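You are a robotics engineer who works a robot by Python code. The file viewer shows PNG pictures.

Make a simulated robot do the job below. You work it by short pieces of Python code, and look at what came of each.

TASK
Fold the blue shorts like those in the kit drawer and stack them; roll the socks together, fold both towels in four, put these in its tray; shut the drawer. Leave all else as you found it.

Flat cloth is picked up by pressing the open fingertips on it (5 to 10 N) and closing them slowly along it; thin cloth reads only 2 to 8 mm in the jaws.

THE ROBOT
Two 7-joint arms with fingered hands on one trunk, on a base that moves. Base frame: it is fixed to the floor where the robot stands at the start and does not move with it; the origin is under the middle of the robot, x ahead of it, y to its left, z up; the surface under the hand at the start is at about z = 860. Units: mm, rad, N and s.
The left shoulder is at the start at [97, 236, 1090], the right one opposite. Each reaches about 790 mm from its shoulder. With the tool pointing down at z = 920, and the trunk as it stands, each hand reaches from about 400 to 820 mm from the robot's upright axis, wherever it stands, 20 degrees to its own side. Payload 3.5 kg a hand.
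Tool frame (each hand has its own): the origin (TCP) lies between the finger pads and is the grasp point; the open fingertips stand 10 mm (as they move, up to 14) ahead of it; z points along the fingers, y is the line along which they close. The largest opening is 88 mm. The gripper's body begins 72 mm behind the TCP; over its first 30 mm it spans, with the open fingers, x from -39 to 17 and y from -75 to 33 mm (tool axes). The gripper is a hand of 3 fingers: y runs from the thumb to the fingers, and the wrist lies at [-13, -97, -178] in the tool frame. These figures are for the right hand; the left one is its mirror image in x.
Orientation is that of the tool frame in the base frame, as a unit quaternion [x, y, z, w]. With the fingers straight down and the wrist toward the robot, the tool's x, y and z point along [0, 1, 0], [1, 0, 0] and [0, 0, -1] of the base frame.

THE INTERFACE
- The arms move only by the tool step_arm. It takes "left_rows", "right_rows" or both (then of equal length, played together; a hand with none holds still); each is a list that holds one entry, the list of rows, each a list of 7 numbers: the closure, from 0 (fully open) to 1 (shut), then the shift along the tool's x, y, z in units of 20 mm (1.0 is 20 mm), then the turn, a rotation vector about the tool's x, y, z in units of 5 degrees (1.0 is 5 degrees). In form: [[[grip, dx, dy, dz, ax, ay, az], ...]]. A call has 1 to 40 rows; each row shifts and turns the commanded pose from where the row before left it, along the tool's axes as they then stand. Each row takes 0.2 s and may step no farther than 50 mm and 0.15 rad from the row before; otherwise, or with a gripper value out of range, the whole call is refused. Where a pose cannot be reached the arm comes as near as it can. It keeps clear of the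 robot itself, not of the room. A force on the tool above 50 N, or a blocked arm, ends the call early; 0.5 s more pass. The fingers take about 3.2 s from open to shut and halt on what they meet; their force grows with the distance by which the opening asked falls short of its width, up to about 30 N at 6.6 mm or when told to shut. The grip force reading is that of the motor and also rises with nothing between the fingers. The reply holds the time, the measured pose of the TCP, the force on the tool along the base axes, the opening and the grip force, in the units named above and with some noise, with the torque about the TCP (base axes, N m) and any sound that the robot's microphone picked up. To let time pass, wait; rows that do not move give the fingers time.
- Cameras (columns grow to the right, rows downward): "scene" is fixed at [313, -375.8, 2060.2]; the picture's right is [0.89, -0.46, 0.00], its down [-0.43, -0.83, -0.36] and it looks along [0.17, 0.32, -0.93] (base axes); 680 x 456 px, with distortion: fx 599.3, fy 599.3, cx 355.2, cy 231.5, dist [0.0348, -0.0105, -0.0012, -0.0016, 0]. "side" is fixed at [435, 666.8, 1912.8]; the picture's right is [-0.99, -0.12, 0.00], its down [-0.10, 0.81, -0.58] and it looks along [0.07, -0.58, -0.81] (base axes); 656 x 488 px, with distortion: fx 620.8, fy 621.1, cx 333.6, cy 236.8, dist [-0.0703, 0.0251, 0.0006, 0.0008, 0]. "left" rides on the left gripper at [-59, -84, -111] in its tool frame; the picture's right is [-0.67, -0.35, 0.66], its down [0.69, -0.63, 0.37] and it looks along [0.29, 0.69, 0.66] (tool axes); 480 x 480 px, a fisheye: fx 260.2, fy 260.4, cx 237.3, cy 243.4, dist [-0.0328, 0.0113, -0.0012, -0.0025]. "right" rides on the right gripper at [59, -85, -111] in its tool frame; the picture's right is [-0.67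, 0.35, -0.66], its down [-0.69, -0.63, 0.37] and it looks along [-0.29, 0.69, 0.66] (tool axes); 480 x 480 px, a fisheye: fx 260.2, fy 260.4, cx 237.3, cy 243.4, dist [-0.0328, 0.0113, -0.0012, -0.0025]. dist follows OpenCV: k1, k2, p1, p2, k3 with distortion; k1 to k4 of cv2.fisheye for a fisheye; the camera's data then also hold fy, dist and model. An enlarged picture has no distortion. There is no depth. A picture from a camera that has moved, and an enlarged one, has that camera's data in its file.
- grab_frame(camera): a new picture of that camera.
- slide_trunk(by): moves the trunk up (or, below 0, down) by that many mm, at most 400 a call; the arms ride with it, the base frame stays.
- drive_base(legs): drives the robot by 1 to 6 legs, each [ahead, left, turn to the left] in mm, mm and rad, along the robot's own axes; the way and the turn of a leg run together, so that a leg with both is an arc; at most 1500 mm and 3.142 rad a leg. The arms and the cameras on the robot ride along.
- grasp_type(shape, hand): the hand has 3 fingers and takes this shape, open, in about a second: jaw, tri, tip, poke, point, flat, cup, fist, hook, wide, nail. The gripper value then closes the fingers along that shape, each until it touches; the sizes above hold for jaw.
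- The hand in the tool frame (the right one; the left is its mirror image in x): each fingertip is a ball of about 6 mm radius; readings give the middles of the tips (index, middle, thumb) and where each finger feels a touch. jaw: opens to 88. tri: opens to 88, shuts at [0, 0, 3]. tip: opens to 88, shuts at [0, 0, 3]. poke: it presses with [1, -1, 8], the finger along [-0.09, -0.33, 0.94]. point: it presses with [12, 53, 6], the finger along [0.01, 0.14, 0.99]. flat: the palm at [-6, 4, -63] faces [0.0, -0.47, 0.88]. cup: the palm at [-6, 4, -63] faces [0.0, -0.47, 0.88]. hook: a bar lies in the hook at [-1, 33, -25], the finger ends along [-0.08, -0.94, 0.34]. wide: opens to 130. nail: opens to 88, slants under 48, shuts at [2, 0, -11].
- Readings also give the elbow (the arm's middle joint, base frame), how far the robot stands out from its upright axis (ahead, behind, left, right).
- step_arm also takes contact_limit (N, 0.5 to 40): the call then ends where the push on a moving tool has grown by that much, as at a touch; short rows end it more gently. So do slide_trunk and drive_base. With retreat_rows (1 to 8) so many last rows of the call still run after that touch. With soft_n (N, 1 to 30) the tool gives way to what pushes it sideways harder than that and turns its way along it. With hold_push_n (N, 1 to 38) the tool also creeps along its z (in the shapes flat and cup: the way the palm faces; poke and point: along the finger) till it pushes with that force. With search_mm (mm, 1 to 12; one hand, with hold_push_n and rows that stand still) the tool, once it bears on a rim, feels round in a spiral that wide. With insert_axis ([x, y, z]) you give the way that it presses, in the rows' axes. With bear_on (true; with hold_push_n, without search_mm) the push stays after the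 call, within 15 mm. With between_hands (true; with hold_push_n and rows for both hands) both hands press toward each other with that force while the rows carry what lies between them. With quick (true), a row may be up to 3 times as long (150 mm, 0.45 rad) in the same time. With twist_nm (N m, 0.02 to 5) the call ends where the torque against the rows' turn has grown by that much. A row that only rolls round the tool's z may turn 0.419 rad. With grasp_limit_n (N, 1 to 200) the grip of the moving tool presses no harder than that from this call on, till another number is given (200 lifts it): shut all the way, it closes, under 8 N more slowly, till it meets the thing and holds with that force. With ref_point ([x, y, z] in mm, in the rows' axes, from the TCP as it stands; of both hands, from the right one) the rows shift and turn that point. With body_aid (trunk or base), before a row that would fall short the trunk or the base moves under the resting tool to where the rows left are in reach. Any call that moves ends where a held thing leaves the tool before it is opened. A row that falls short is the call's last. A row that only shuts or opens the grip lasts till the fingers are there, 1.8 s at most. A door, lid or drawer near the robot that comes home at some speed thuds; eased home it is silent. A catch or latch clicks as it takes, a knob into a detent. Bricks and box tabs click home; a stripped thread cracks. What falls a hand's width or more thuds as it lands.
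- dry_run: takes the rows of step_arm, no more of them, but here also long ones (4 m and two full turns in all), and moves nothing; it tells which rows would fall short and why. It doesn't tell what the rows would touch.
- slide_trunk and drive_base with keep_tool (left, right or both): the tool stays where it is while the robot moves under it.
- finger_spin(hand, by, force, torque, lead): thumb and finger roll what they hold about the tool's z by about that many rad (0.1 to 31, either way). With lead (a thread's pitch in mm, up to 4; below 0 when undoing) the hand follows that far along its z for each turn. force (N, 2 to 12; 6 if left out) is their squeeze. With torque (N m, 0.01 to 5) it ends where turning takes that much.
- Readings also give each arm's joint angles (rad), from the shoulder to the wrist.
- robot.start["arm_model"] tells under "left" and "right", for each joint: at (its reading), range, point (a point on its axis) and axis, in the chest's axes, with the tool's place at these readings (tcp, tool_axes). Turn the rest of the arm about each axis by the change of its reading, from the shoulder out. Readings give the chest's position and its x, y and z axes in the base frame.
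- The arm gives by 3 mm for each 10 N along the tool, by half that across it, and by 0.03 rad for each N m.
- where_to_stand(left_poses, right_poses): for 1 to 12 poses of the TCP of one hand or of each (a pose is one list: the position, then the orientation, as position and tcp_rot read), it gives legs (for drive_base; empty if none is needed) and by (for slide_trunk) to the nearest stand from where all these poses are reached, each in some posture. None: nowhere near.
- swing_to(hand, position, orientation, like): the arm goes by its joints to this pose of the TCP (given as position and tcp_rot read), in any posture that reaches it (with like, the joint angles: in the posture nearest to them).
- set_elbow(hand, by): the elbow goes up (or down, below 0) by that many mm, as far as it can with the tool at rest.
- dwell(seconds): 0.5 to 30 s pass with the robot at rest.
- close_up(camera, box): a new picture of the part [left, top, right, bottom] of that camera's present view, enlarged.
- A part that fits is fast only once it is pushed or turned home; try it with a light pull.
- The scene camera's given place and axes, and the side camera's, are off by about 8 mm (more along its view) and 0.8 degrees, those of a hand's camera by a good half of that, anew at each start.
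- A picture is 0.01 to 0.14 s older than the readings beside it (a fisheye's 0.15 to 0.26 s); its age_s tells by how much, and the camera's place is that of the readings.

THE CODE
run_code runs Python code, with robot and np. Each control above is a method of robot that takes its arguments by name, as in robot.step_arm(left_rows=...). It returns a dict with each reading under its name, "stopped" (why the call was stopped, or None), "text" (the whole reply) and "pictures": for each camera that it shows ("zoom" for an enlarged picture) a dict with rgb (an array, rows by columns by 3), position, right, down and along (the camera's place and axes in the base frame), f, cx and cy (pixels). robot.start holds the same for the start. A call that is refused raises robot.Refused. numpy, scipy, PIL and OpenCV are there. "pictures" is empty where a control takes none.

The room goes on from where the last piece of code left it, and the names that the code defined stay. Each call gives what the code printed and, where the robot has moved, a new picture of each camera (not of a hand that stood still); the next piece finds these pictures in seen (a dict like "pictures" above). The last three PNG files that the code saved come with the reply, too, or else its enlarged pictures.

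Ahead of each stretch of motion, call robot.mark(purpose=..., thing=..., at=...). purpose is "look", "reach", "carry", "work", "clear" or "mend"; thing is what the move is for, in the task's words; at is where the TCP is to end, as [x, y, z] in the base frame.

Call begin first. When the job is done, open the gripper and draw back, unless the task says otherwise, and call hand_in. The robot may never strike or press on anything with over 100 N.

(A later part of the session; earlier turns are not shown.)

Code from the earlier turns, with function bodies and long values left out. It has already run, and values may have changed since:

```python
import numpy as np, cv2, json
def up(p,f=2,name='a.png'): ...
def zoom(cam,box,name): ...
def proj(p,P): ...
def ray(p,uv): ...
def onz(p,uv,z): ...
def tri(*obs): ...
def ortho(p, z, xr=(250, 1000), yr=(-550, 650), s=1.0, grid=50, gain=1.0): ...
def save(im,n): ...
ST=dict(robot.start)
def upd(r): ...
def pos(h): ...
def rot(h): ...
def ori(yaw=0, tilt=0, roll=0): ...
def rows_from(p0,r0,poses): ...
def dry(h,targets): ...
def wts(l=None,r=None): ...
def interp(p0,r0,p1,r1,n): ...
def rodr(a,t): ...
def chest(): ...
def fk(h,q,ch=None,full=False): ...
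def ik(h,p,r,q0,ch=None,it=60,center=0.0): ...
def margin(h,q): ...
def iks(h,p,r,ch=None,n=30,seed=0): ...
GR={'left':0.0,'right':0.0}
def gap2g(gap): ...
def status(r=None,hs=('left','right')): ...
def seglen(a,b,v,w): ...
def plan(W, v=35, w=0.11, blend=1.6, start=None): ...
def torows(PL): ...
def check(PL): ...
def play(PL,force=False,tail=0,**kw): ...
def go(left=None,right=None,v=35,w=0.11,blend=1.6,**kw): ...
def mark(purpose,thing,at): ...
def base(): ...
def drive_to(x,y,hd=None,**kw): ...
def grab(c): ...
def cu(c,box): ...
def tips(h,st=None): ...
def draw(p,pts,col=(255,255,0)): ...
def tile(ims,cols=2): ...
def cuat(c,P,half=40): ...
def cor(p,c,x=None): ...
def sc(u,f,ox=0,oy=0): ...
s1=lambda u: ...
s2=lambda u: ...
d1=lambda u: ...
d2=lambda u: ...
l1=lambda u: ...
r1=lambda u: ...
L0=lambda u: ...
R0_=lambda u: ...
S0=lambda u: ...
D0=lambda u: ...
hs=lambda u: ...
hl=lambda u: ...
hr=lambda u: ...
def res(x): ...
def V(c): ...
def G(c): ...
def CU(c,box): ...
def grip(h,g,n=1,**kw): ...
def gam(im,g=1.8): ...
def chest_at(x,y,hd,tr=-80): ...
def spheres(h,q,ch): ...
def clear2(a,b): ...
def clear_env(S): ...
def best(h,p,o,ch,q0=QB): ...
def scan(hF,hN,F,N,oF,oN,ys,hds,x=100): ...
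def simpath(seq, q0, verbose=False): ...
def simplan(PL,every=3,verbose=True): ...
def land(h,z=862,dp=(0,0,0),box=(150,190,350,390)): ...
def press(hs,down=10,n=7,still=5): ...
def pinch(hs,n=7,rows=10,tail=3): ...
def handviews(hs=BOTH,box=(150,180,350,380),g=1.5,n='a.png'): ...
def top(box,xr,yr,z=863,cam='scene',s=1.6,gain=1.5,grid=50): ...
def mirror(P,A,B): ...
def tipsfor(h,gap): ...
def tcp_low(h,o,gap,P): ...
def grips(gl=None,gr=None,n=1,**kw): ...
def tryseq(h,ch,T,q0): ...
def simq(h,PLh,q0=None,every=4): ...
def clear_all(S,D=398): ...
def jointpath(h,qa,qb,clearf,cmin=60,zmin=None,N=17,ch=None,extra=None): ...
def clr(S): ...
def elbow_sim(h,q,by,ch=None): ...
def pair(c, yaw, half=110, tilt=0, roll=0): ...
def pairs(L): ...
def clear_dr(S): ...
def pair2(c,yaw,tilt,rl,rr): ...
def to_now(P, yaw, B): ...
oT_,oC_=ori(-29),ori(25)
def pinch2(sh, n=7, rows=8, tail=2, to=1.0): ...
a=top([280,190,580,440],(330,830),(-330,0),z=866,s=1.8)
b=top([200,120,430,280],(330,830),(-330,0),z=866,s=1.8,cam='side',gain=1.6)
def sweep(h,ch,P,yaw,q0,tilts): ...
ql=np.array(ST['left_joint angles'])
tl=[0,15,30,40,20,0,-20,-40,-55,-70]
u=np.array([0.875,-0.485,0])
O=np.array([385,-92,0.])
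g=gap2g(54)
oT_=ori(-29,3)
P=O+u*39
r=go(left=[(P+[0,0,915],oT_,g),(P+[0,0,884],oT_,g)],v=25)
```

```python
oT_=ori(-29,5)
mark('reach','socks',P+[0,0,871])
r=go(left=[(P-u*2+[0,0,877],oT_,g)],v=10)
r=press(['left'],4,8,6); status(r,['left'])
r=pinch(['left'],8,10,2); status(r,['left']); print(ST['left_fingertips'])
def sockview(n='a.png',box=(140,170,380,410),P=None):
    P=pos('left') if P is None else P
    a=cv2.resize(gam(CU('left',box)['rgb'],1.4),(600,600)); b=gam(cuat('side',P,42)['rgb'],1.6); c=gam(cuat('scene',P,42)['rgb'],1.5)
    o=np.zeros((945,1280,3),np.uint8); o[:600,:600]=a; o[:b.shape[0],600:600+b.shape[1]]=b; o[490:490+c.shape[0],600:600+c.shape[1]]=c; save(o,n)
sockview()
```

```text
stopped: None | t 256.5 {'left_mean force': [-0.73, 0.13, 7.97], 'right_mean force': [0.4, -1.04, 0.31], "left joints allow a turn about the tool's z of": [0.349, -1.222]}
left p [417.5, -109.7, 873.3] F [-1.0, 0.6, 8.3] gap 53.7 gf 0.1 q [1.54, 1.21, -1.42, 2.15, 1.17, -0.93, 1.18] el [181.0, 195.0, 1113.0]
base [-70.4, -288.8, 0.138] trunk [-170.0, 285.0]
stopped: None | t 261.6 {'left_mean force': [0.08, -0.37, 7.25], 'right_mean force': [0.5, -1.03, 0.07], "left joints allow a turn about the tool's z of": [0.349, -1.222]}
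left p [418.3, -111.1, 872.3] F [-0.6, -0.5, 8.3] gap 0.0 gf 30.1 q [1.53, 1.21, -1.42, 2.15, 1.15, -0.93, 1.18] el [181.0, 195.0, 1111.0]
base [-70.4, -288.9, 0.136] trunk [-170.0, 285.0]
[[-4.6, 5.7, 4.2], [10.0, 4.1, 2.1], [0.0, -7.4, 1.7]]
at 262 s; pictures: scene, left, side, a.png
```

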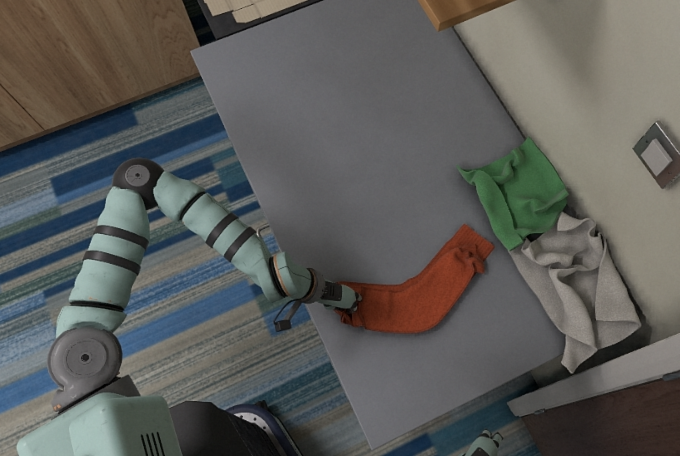

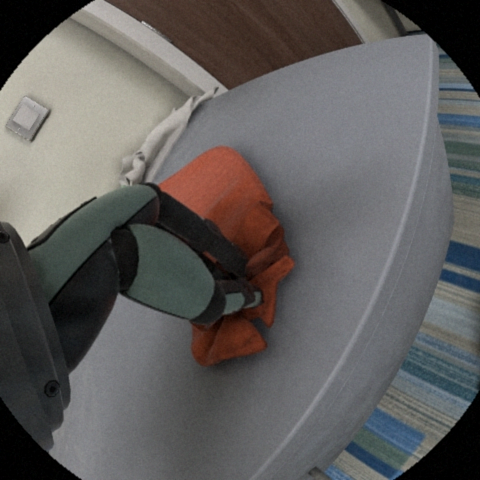

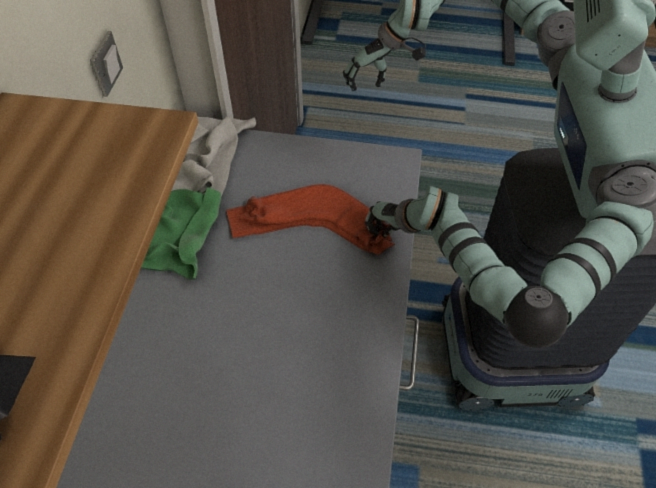

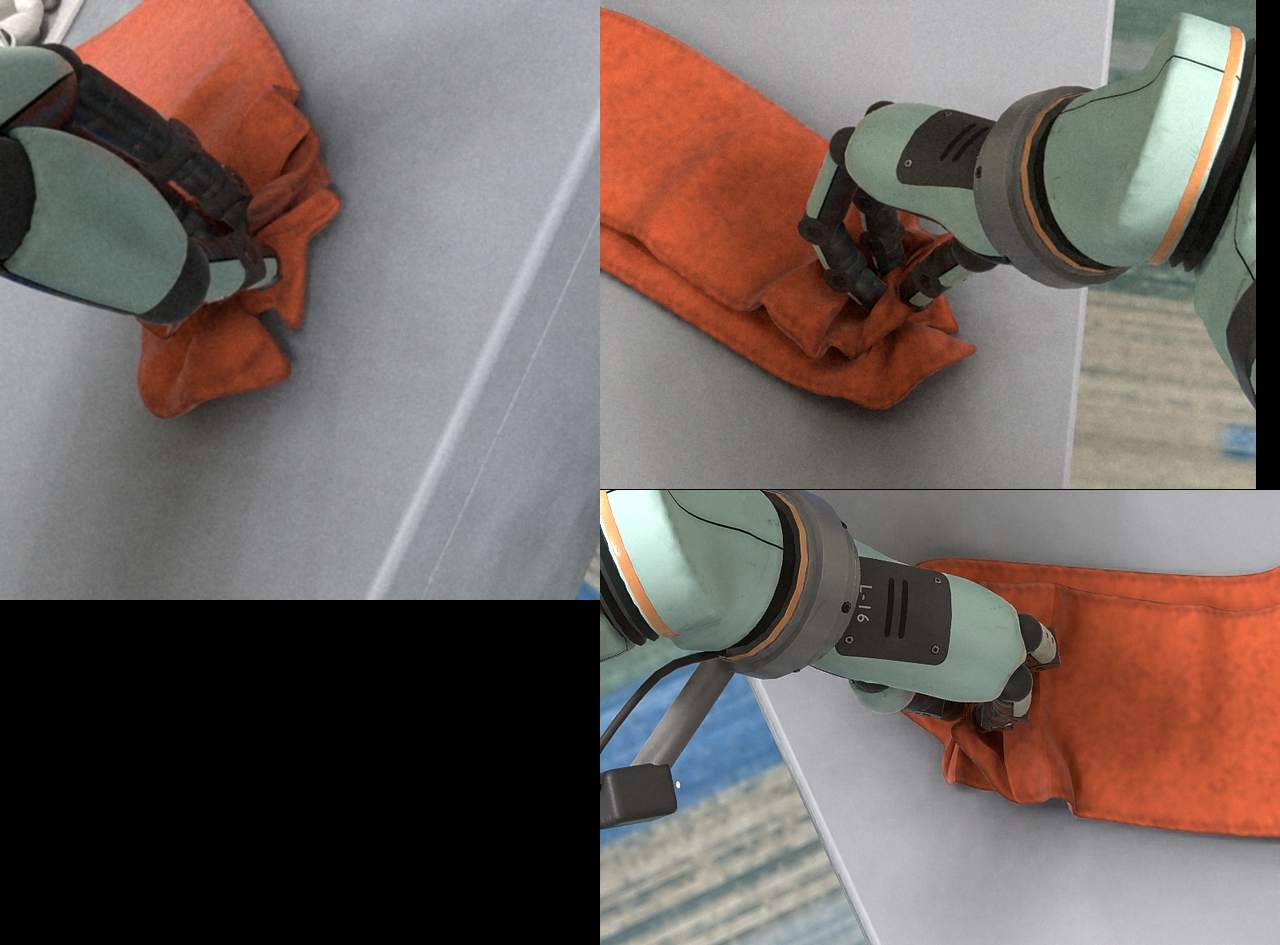

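```python
def S_(s,z,O_=None,u_=None): return (O if O_ is None else O_)+(u if u_ is None else u_)*s+[0,0,z]
mark('work','socks',S_(102,887))
r=go(left=[(S_(42,905),ori(-29,-8),1),(S_(72,918),ori(-29,-34),1),(S_(102,890),ori(-29,-55),1)],v=12,w=0.11,blend=2); status(r,['left'])
sockview()
```

```text
stopped: None | t 264.6 {"left joints allow a turn about the tool's z of": [0.349, -1.047]}
left p [475.0, -141.0, 887.3] F [-2.4, 2.3, 2.5] gap 0.0 gf 29.9 q [1.87, 0.33, -1.69, 0.67, 2.67, -2.1, 0.76] el [299.0, -49.0, 1114.0]
base [-70.4, -288.8, 0.138] trunk [-170.0, 285.0]
at 265 s; pictures: scene, left, side, a.png
```

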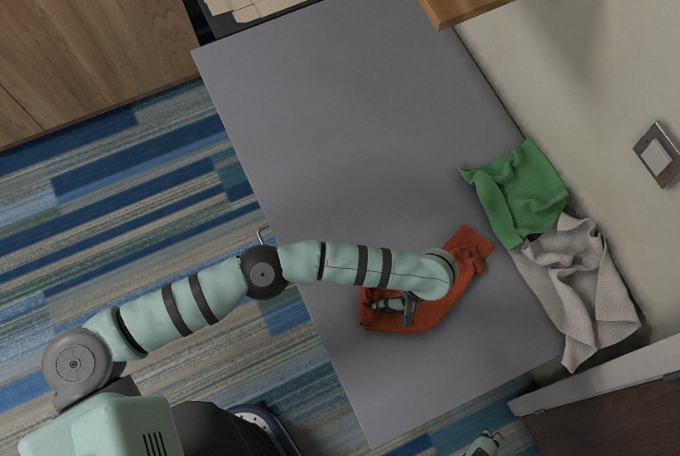

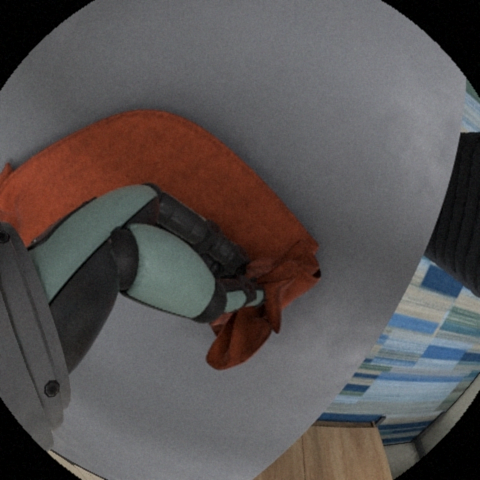

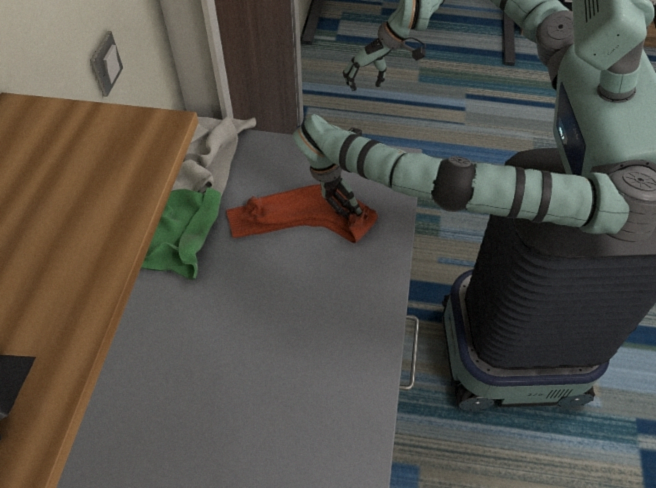

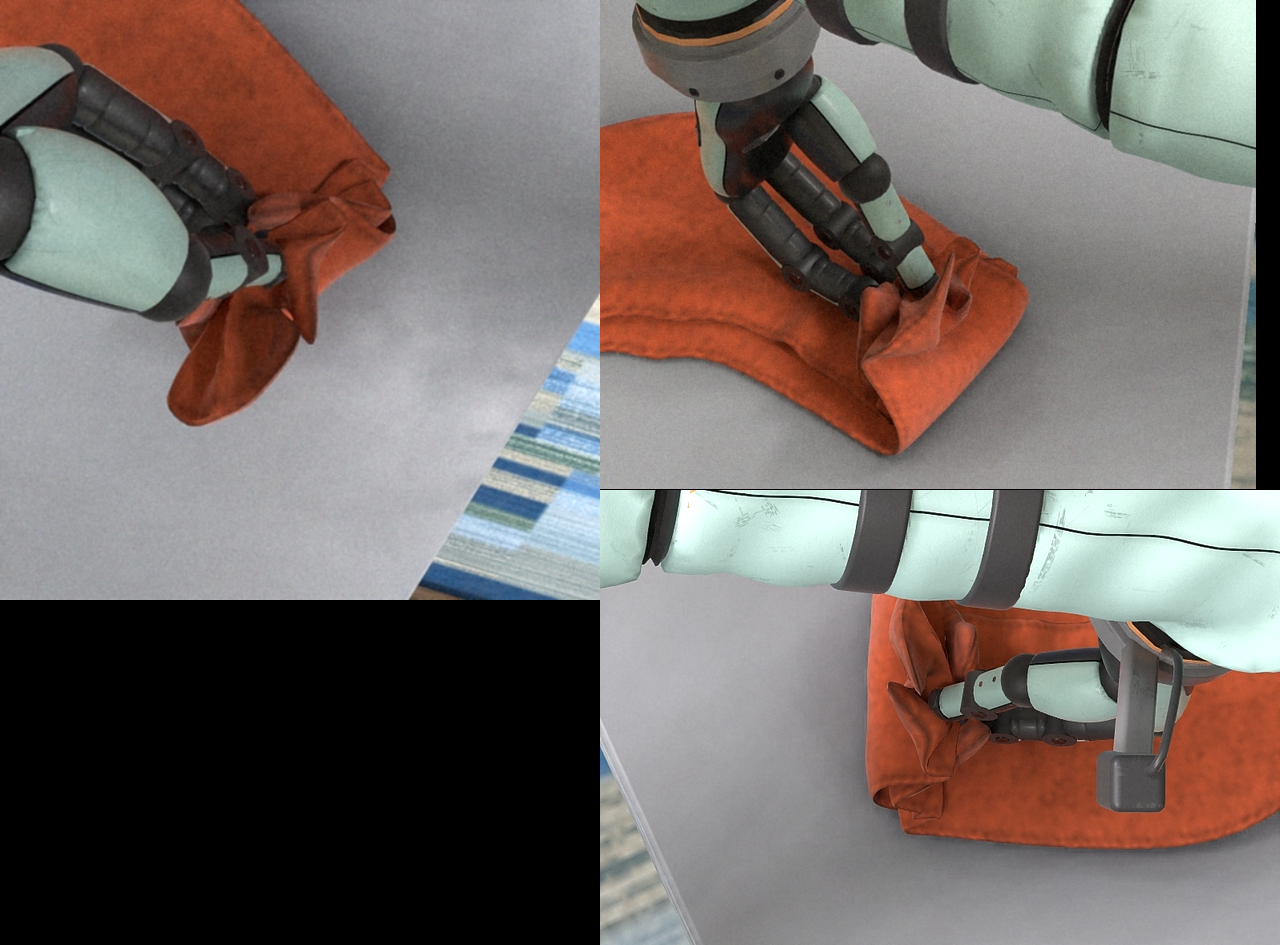

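```python
def letgo(h,gap=22,back=26,nxt=(),v=16):
    o=rot(h); p=pos(h); yv=o.apply([0,1,0]); zv=o.apply([0,0,1]); g=gap2g(gap)
    PL={h:[(p-yv*(gap/2-3)*t,o,g) for t in (0.25,0.5,0.75,1,1)]}
    st={h:(PL[h][-1][0],o,g)}
    P2=plan({h:[(st[h][0]-zv*back+[0,0,3],o,g)]+list(nxt)},v=v,w=0.13,blend=1.5,start=st)
    return play({h:PL[h]+P2[h]},tail=1)
mark('work','socks',S_(80,912))
g=gap2g(34)
r=letgo('left',nxt=[(S_(110,935),ori(-29,-25),g),(S_(78,915),ori(-29,12),g)]); status(r,['left'])
sockview(P=S_(90,875))
```

```text
stopped: None | t 268.8 {"left joints allow a turn about the tool's z of": [2.618, -1.222]}
left p [451.5, -128.9, 914.4] F [2.0, -0.3, 0.4] gap 33.7 gf 0.0 q [1.35, 1.12, -1.07, 2.09, 1.22, -1.07, 1.09] el [187.0, 189.0, 1070.0]
base [-70.4, -288.8, 0.138] trunk [-170.0, 285.0]
at 269 s; pictures: scene, left, side, a.png
```

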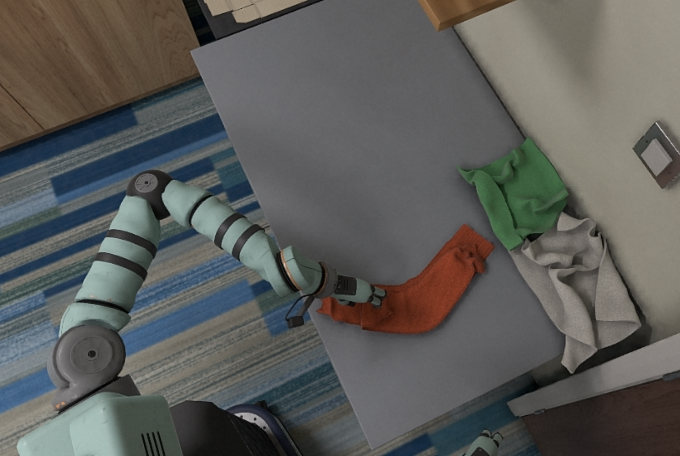

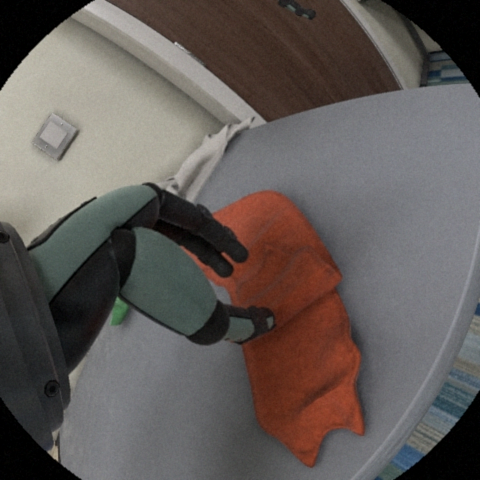

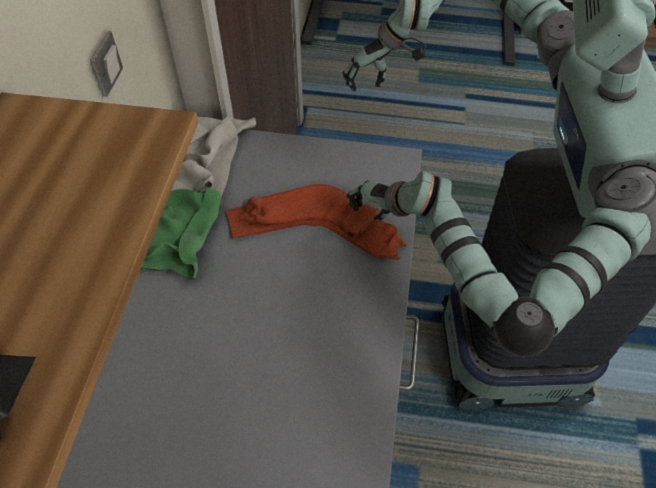

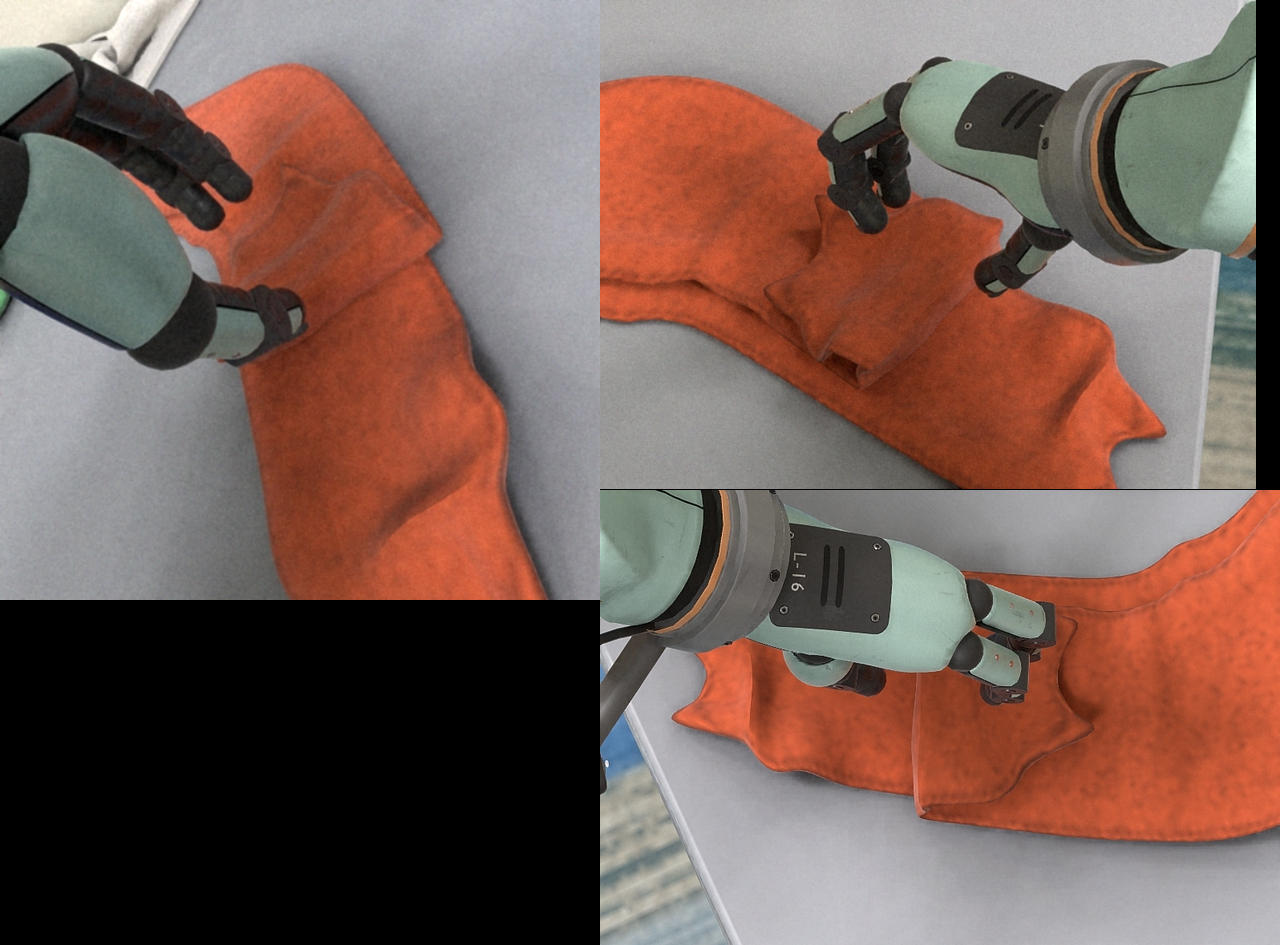

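```python
a=top([280,190,580,440],(330,830),(-330,0))
save(a,'a.png')
sockview('b.png',P=np.array([450,-130,870.]))
save(np.hstack([cv2.resize(gam(G('scene')['rgb'],1.3),(728,488)),gam(G('side')['rgb'],1.3)]),'c.png')
status()
```

```text
left p [451.5, -128.9, 914.4] F [2.0, -0.3, 0.4] gap 33.7 gf 0.0 q [1.35, 1.12, -1.07, 2.09, 1.22, -1.07, 1.09] el [187.0, 189.0, 1070.0]
right p [484.0, -454.2, 968.9] F [0.5, -0.7, 0.1] gap 43.5 gf 0.1 q [1.4, 1.46, -0.98, 2.13, 1.63, -1.45, 1.4] el [250.0, -743.0, 1133.0]
base [-70.4, -288.8, 0.138] trunk [-170.0, 285.0]
at 269 s; pictures: a.png, b.png, c.png
```

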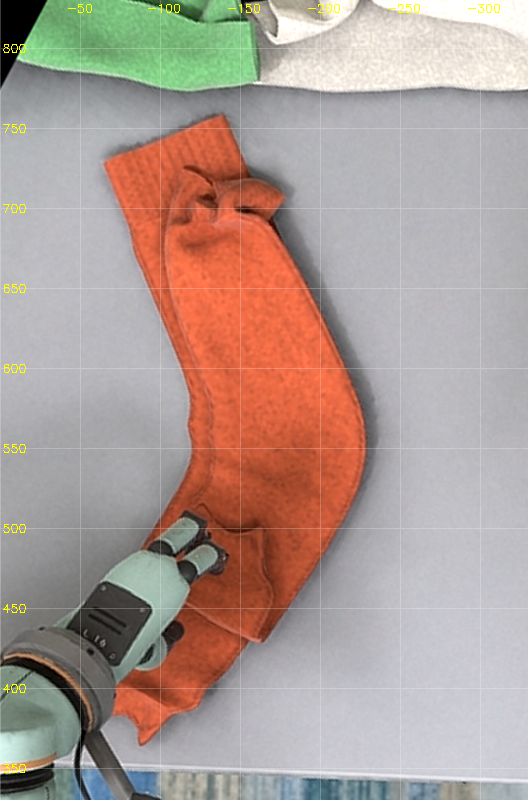

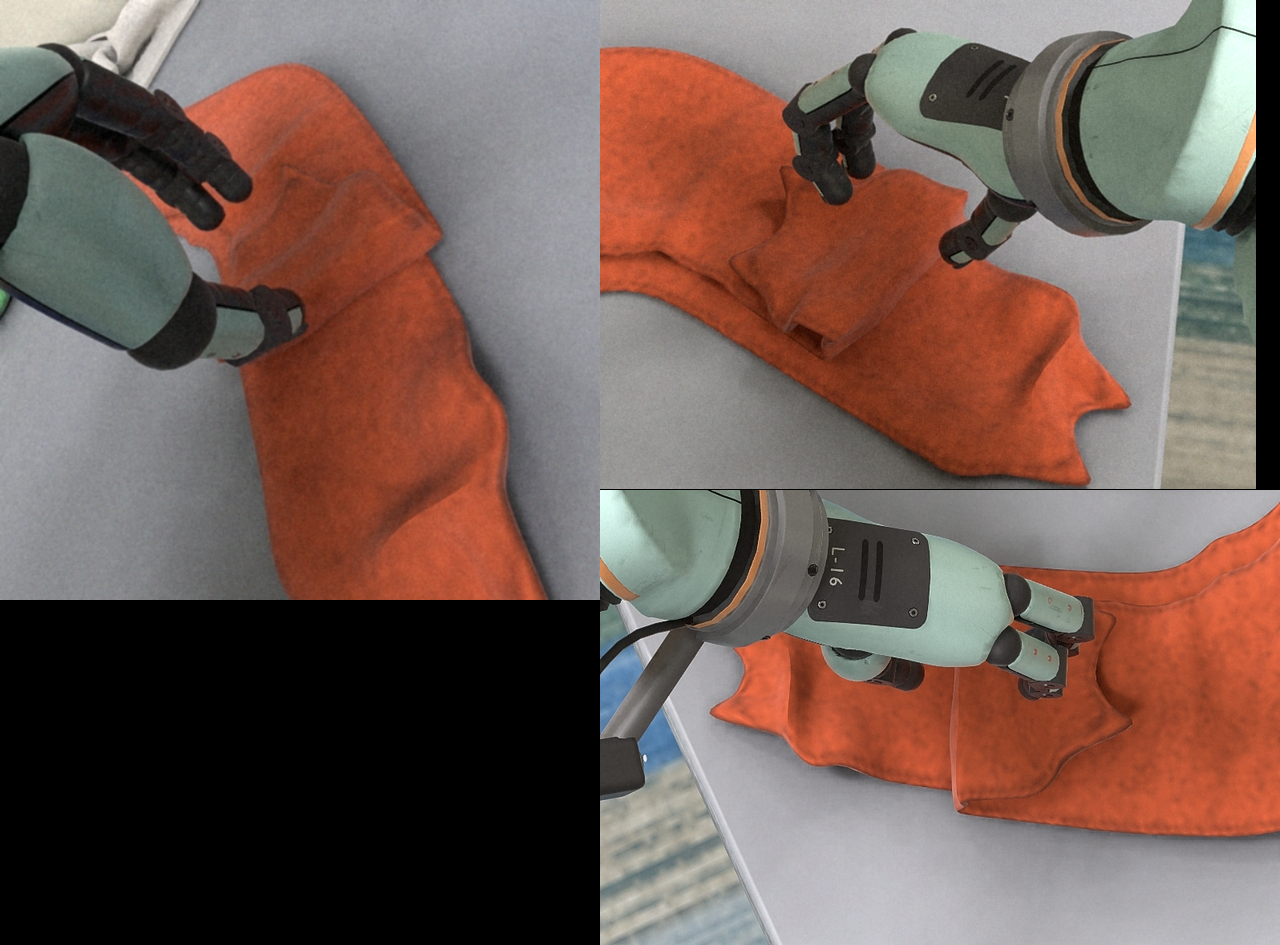

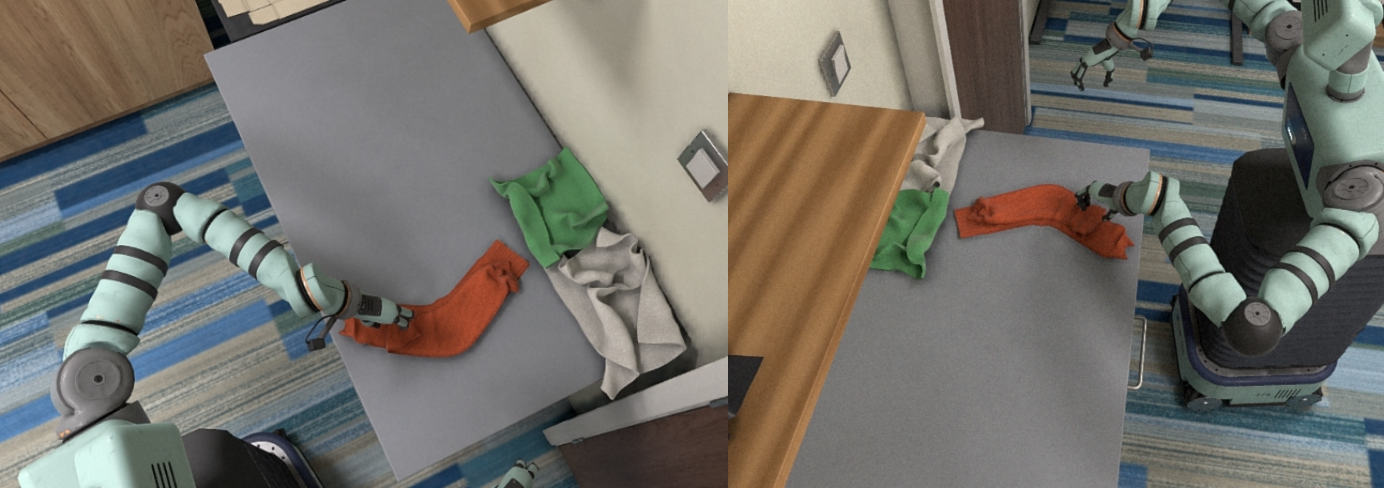

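```python
o=ori(-29,4); c=S_(22,872); print(c,O,u)
T=c+o.apply(tipsfor('left',42)); T[:,2]=865; print(T)
pts=np.vstack([T]+[S_(s,866) for s in (84,150,210)])
def boxat(c,P,half):
    p=G(c); x,y=np.ravel(proj(p,np.array([P],float)))[:2]; return [int(x-half),int(y-half),int(x+half),int(y+half)]
a=CU('side',boxat('side',S_(70,865),50)); b=CU('scene',boxat('scene',S_(70,865),50))
A=draw(dict(a,rgb=gam(a['rgb'],1.5)),pts); B=draw(dict(b,rgb=gam(b['rgb'],1.5)),pts)
print(A.shape,B.shape)
save(np.hstack([cv2.resize(A,(640,int(A.shape[0]*640/A.shape[1])))[:420],cv2.resize(B,(640,int(B.shape[0]*640/B.shape[1])))[:420]]),'a.png')
```

```text
[ 404.25 -102.67  872.  ] [385. -92.   0.] [ 0.875 -0.485  0.   ]
[[ 425.56619085 -120.20252787  865.        ]
 [ 432.35352553 -107.95785197  865.        ]
 [ 380.40907359  -89.45475869  865.        ]]
(489, 656, 3) (455, 680, 3)
at 269 s; pictures: a.png
```

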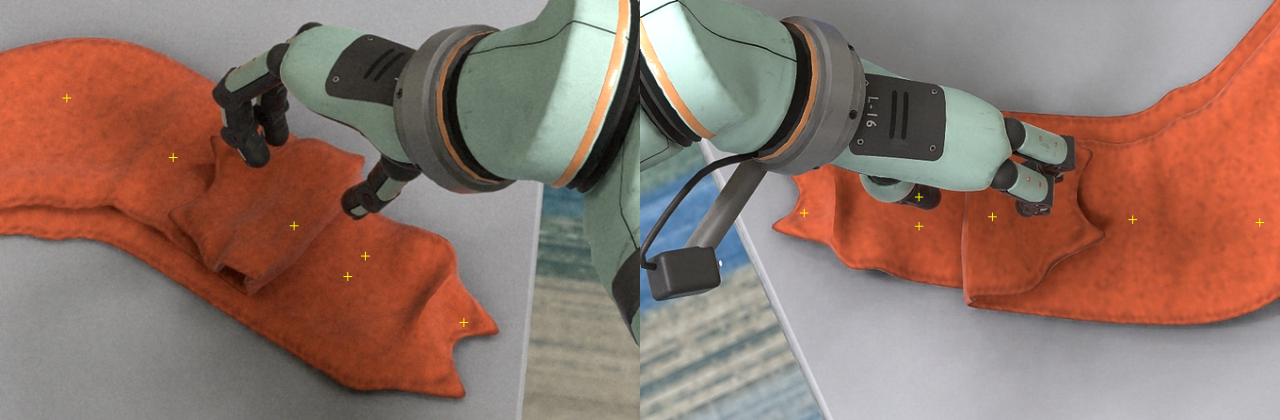

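```python
def pinch_f(h,n=7,rows=12,tail=2,shift=23,endgap=12):
    # close while moving the hand toward its fingers (horizontally), so the fingers stay put and the thumb gathers
    o=rot(h); yv=o.apply([0,1,0]); yv[2]=0; yv/=np.linalg.norm(yv); dl=o.inv().apply(yv)
    g0=GR[h]; ge=gap2g(endgap); gs=np.linspace(g0,1,rows+1); fr=np.clip((gs-g0)/(ge-g0),0,1)
    R=[[float(gs[i+1])]+list(map(float,dl*shift*(fr[i+1]-fr[i])/20))+[0,0,0] for i in range(rows)]+[[1.,0,0,0,0,0,0]]*tail
    r=upd(robot.step_arm(**{h+'_rows':[R]},**({'hold_push_n':n} if n else {}))); GR[h]=1.0; return r
o=ori(-29,7); g=gap2g(58); c=S_(57,0)
mark('reach','socks',c+[0,0,873])
r=go(left=[(c+[4,-2,898],o,g),(c+[0,0,881],o,g)],v=14,tail=1)
r=press(['left'],down=7,n=7,still=6); status(r,['left']); print(tips('left').round(1), ST.get('left_finger_touch'))
sockview('a.png')
```

```text
stopped: None | t 271.9 {'left_mean force': [1.9, 0.16, 6.32], 'right_mean force': [0.67, -0.7, 0.07], "left joints allow a turn about the tool's z of": [4.887, -1.222]}
left p [436.1, -120.0, 875.6] F [2.2, 0.0, 8.2] gap 59.5 gf 0.1 q [1.3, 1.11, -1.11, 2.09, 1.21, -1.09, 1.08] el [183.0, 191.0, 1057.0]
base [-70.4, -288.8, 0.138] trunk [-170.0, 285.0]
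[[ 464.3 -140.9  876.9]
 [ 471.9 -128.   876.6]
 [ 405.2 -102.8  868.1]] None
at 272 s; pictures: scene, left, side, a.png
```

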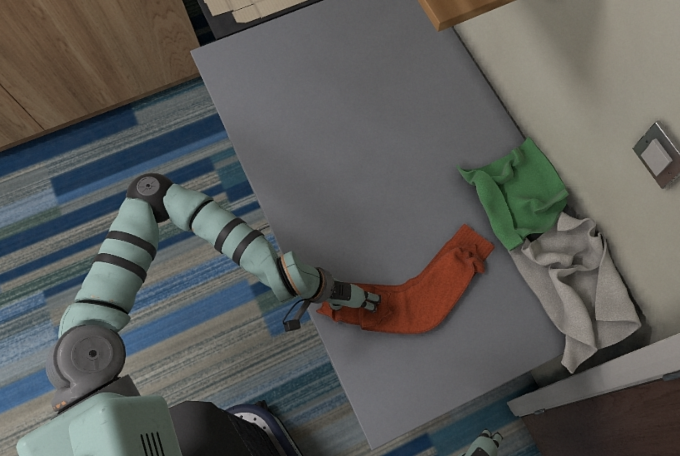

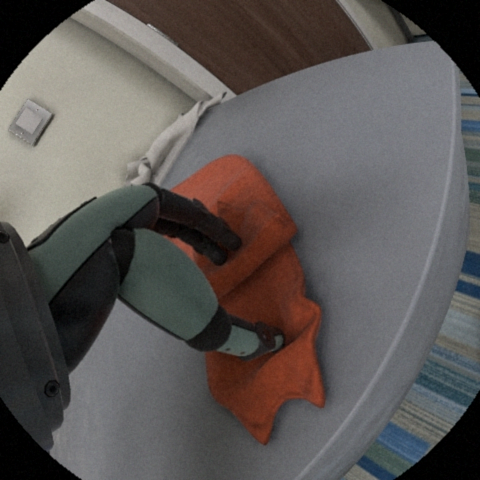

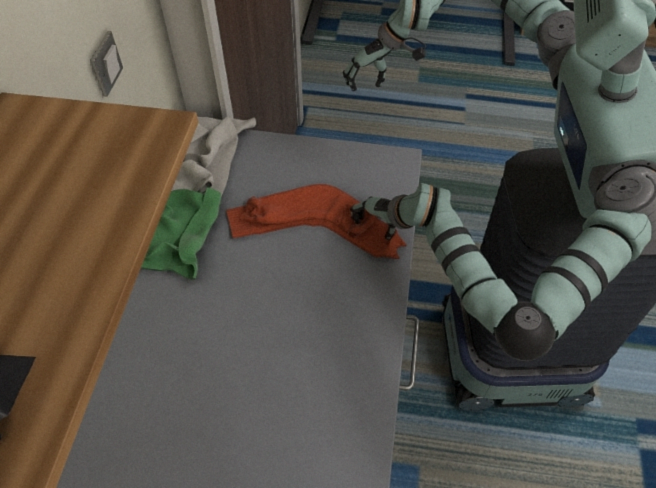

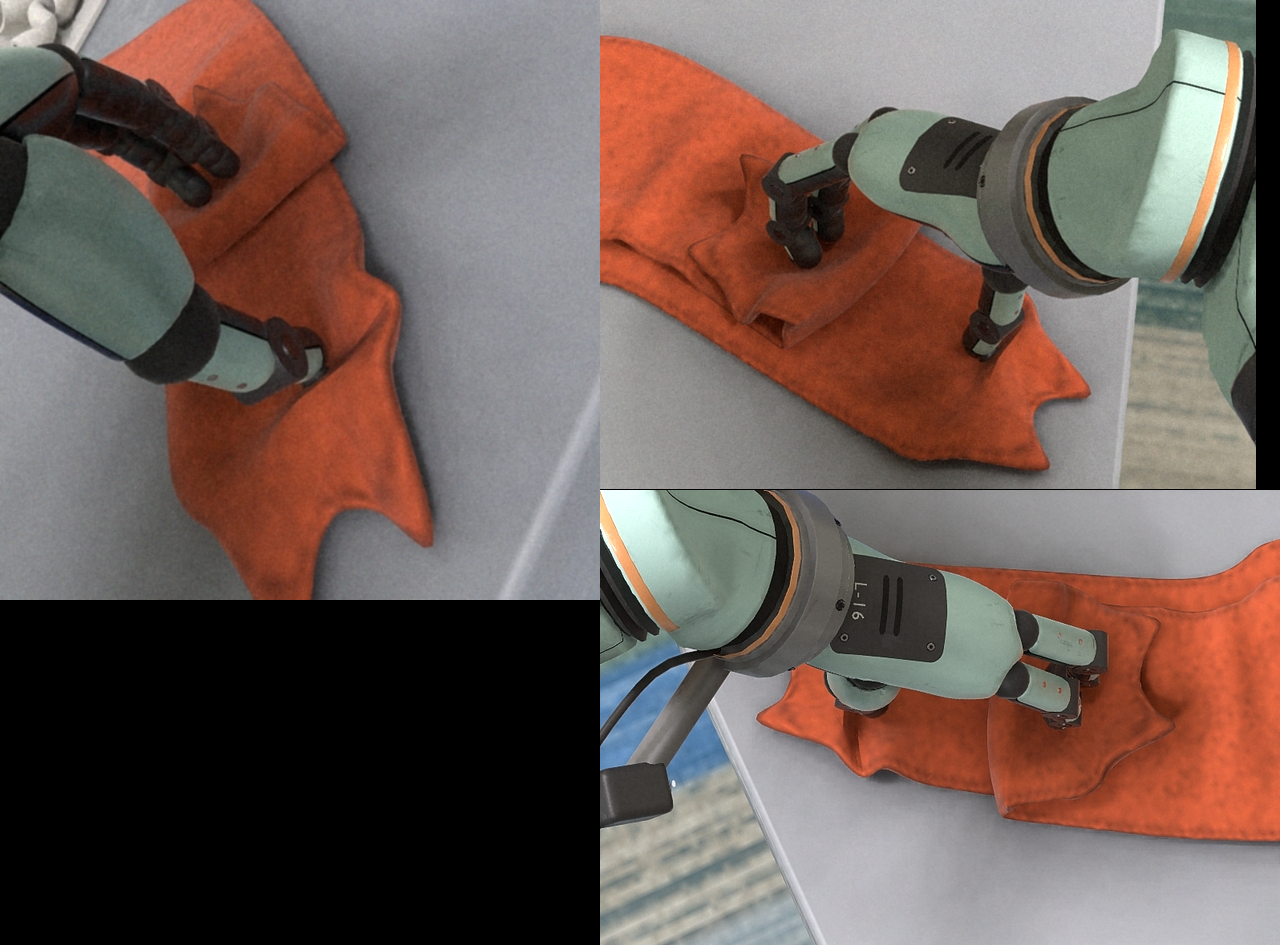

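```python
def pinch_f(h,n=7,rows=12,tail=2,shift=23,endgap=12,dtilt=0):
    o=rot(h); yv=o.apply([0,1,0]); yv[2]=0; yv/=np.linalg.norm(yv); dl=o.inv().apply(yv)
    g0=GR[h]; ge=gap2g(endgap); gs=np.linspace(g0,1,rows+1); fr=np.clip((gs-g0)/(ge-g0),0,1)
    R=[[float(gs[i+1])]+list(map(float,dl*shift*(fr[i+1]-fr[i])/20))+[(-dtilt/5/2 if i<2 else 0),0,0] for i in range(rows)]+[[1.,0,0,0,0,0,0]]*tail
    r=upd(robot.step_arm(**{h+'_rows':[R]},**({'hold_push_n':n} if n else {}))); GR[h]=1.0; return r
mark('work','socks',S_(80,875))
r=pinch_f('left',7,14,2,shift=22,dtilt=-2.5); status(r,['left']); print(tips('left').round(1))
sockview('a.png')
```

```text
stopped: None | t 277.8 {'left_mean force': [1.33, 0.85, 6.77], 'right_mean force': [-0.08, -0.01, -0.34], "left joints allow a turn about the tool's z of": [2.443, -1.396]}
left p [456.6, -131.3, 873.7] F [0.5, 0.2, 5.7] gap 2.7 gf 29.7 q [1.35, 1.03, -1.13, 1.98, 1.27, -1.12, 1.04] el [203.0, 173.0, 1056.0]
base [-70.4, -288.8, 0.138] trunk [-170.0, 285.0]
[[ 462.  -140.1  871.6]
 [ 468.  -128.4  871.5]
 [ 450.8 -129.9  871.2]]
at 278 s; pictures: scene, left, side, a.png
```

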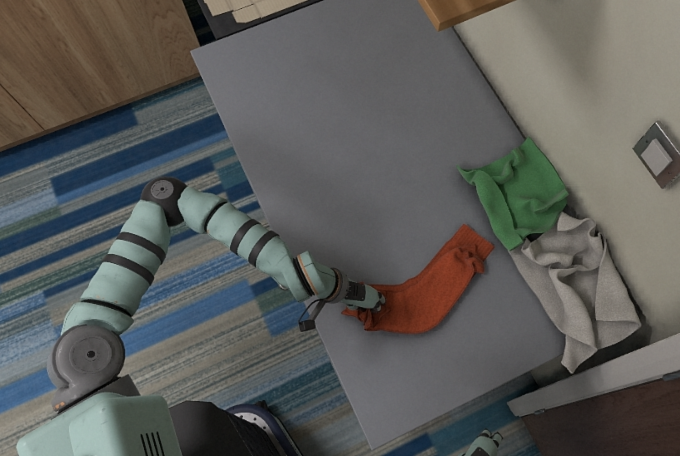

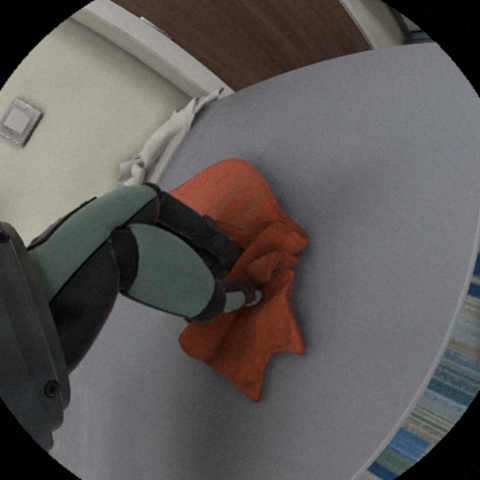

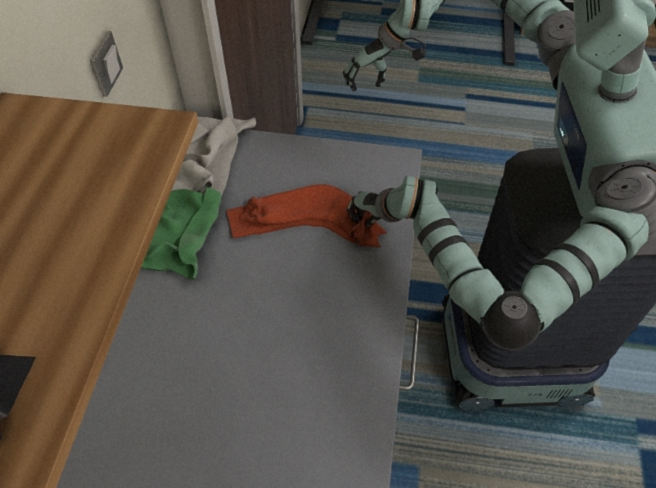

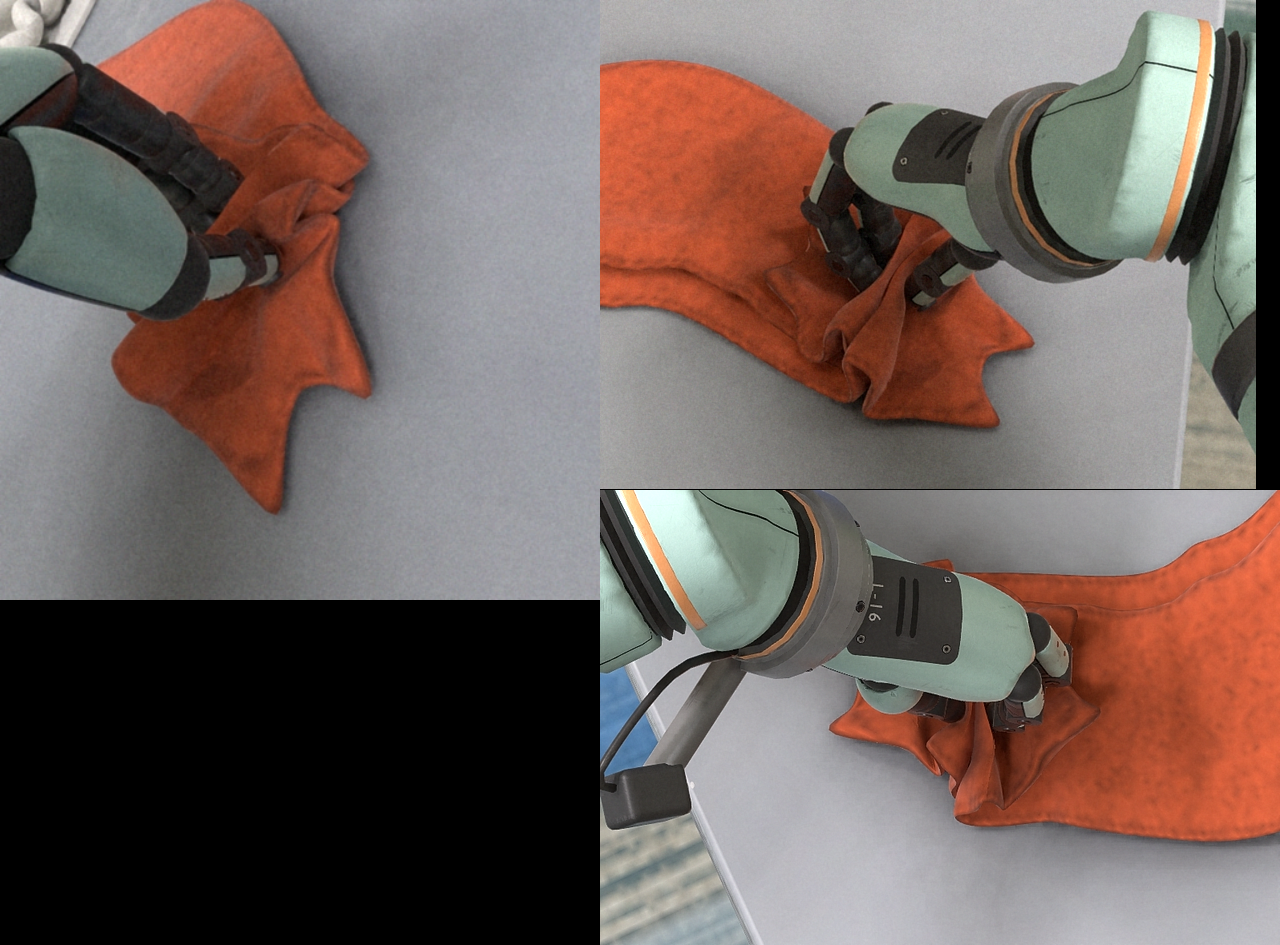

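```python
W=[]
for th in (30,60,90,120,150,180):
    t=np.radians(th); R=53-5*th/180
    W.append((S_(135-R*np.cos(t),874+46*np.sin(t)+11*th/180),ori(-29,4.5-(59.5)*th/180),1.0))
PL=plan({'left':W},v=14,w=0.11,blend=1.0); print(len(PL['left']),simplan(PL,verbose=False))
mark('work','socks',W[-1][0])
r=play(PL,tail=1); status(r,['left']); print(tips('left').round(1))
sockview('a.png',P=S_(160,875))
```

```text
13 [178.58  64.9    0.03]
DRY: ['left hand would fall short: row 10, 11, 12, 13 (row 10: the arm is stretched; short by 5.0 mm and 0.035 rad; no clear posture reaches the last pose from here; it does with the base 200.0 mm ahead and 0.0 to the left; with body_aid the robot looks for a place from which the rows are in reach)']
Traceback (most recent call last):
  File "code99", line 7, in <module>
    r=play(PL,tail=1); status(r,['left']); print(tips('left').round(1))
  File "code10", line 42, in play
    if not force: raise RuntimeError('would fall short')
                  ^^^^^^^^^^^^^^^^^^^^^^^^^^^^^^^^^^^^^^
RuntimeError: would fall short
at 278 s; pictures: scene, side
```

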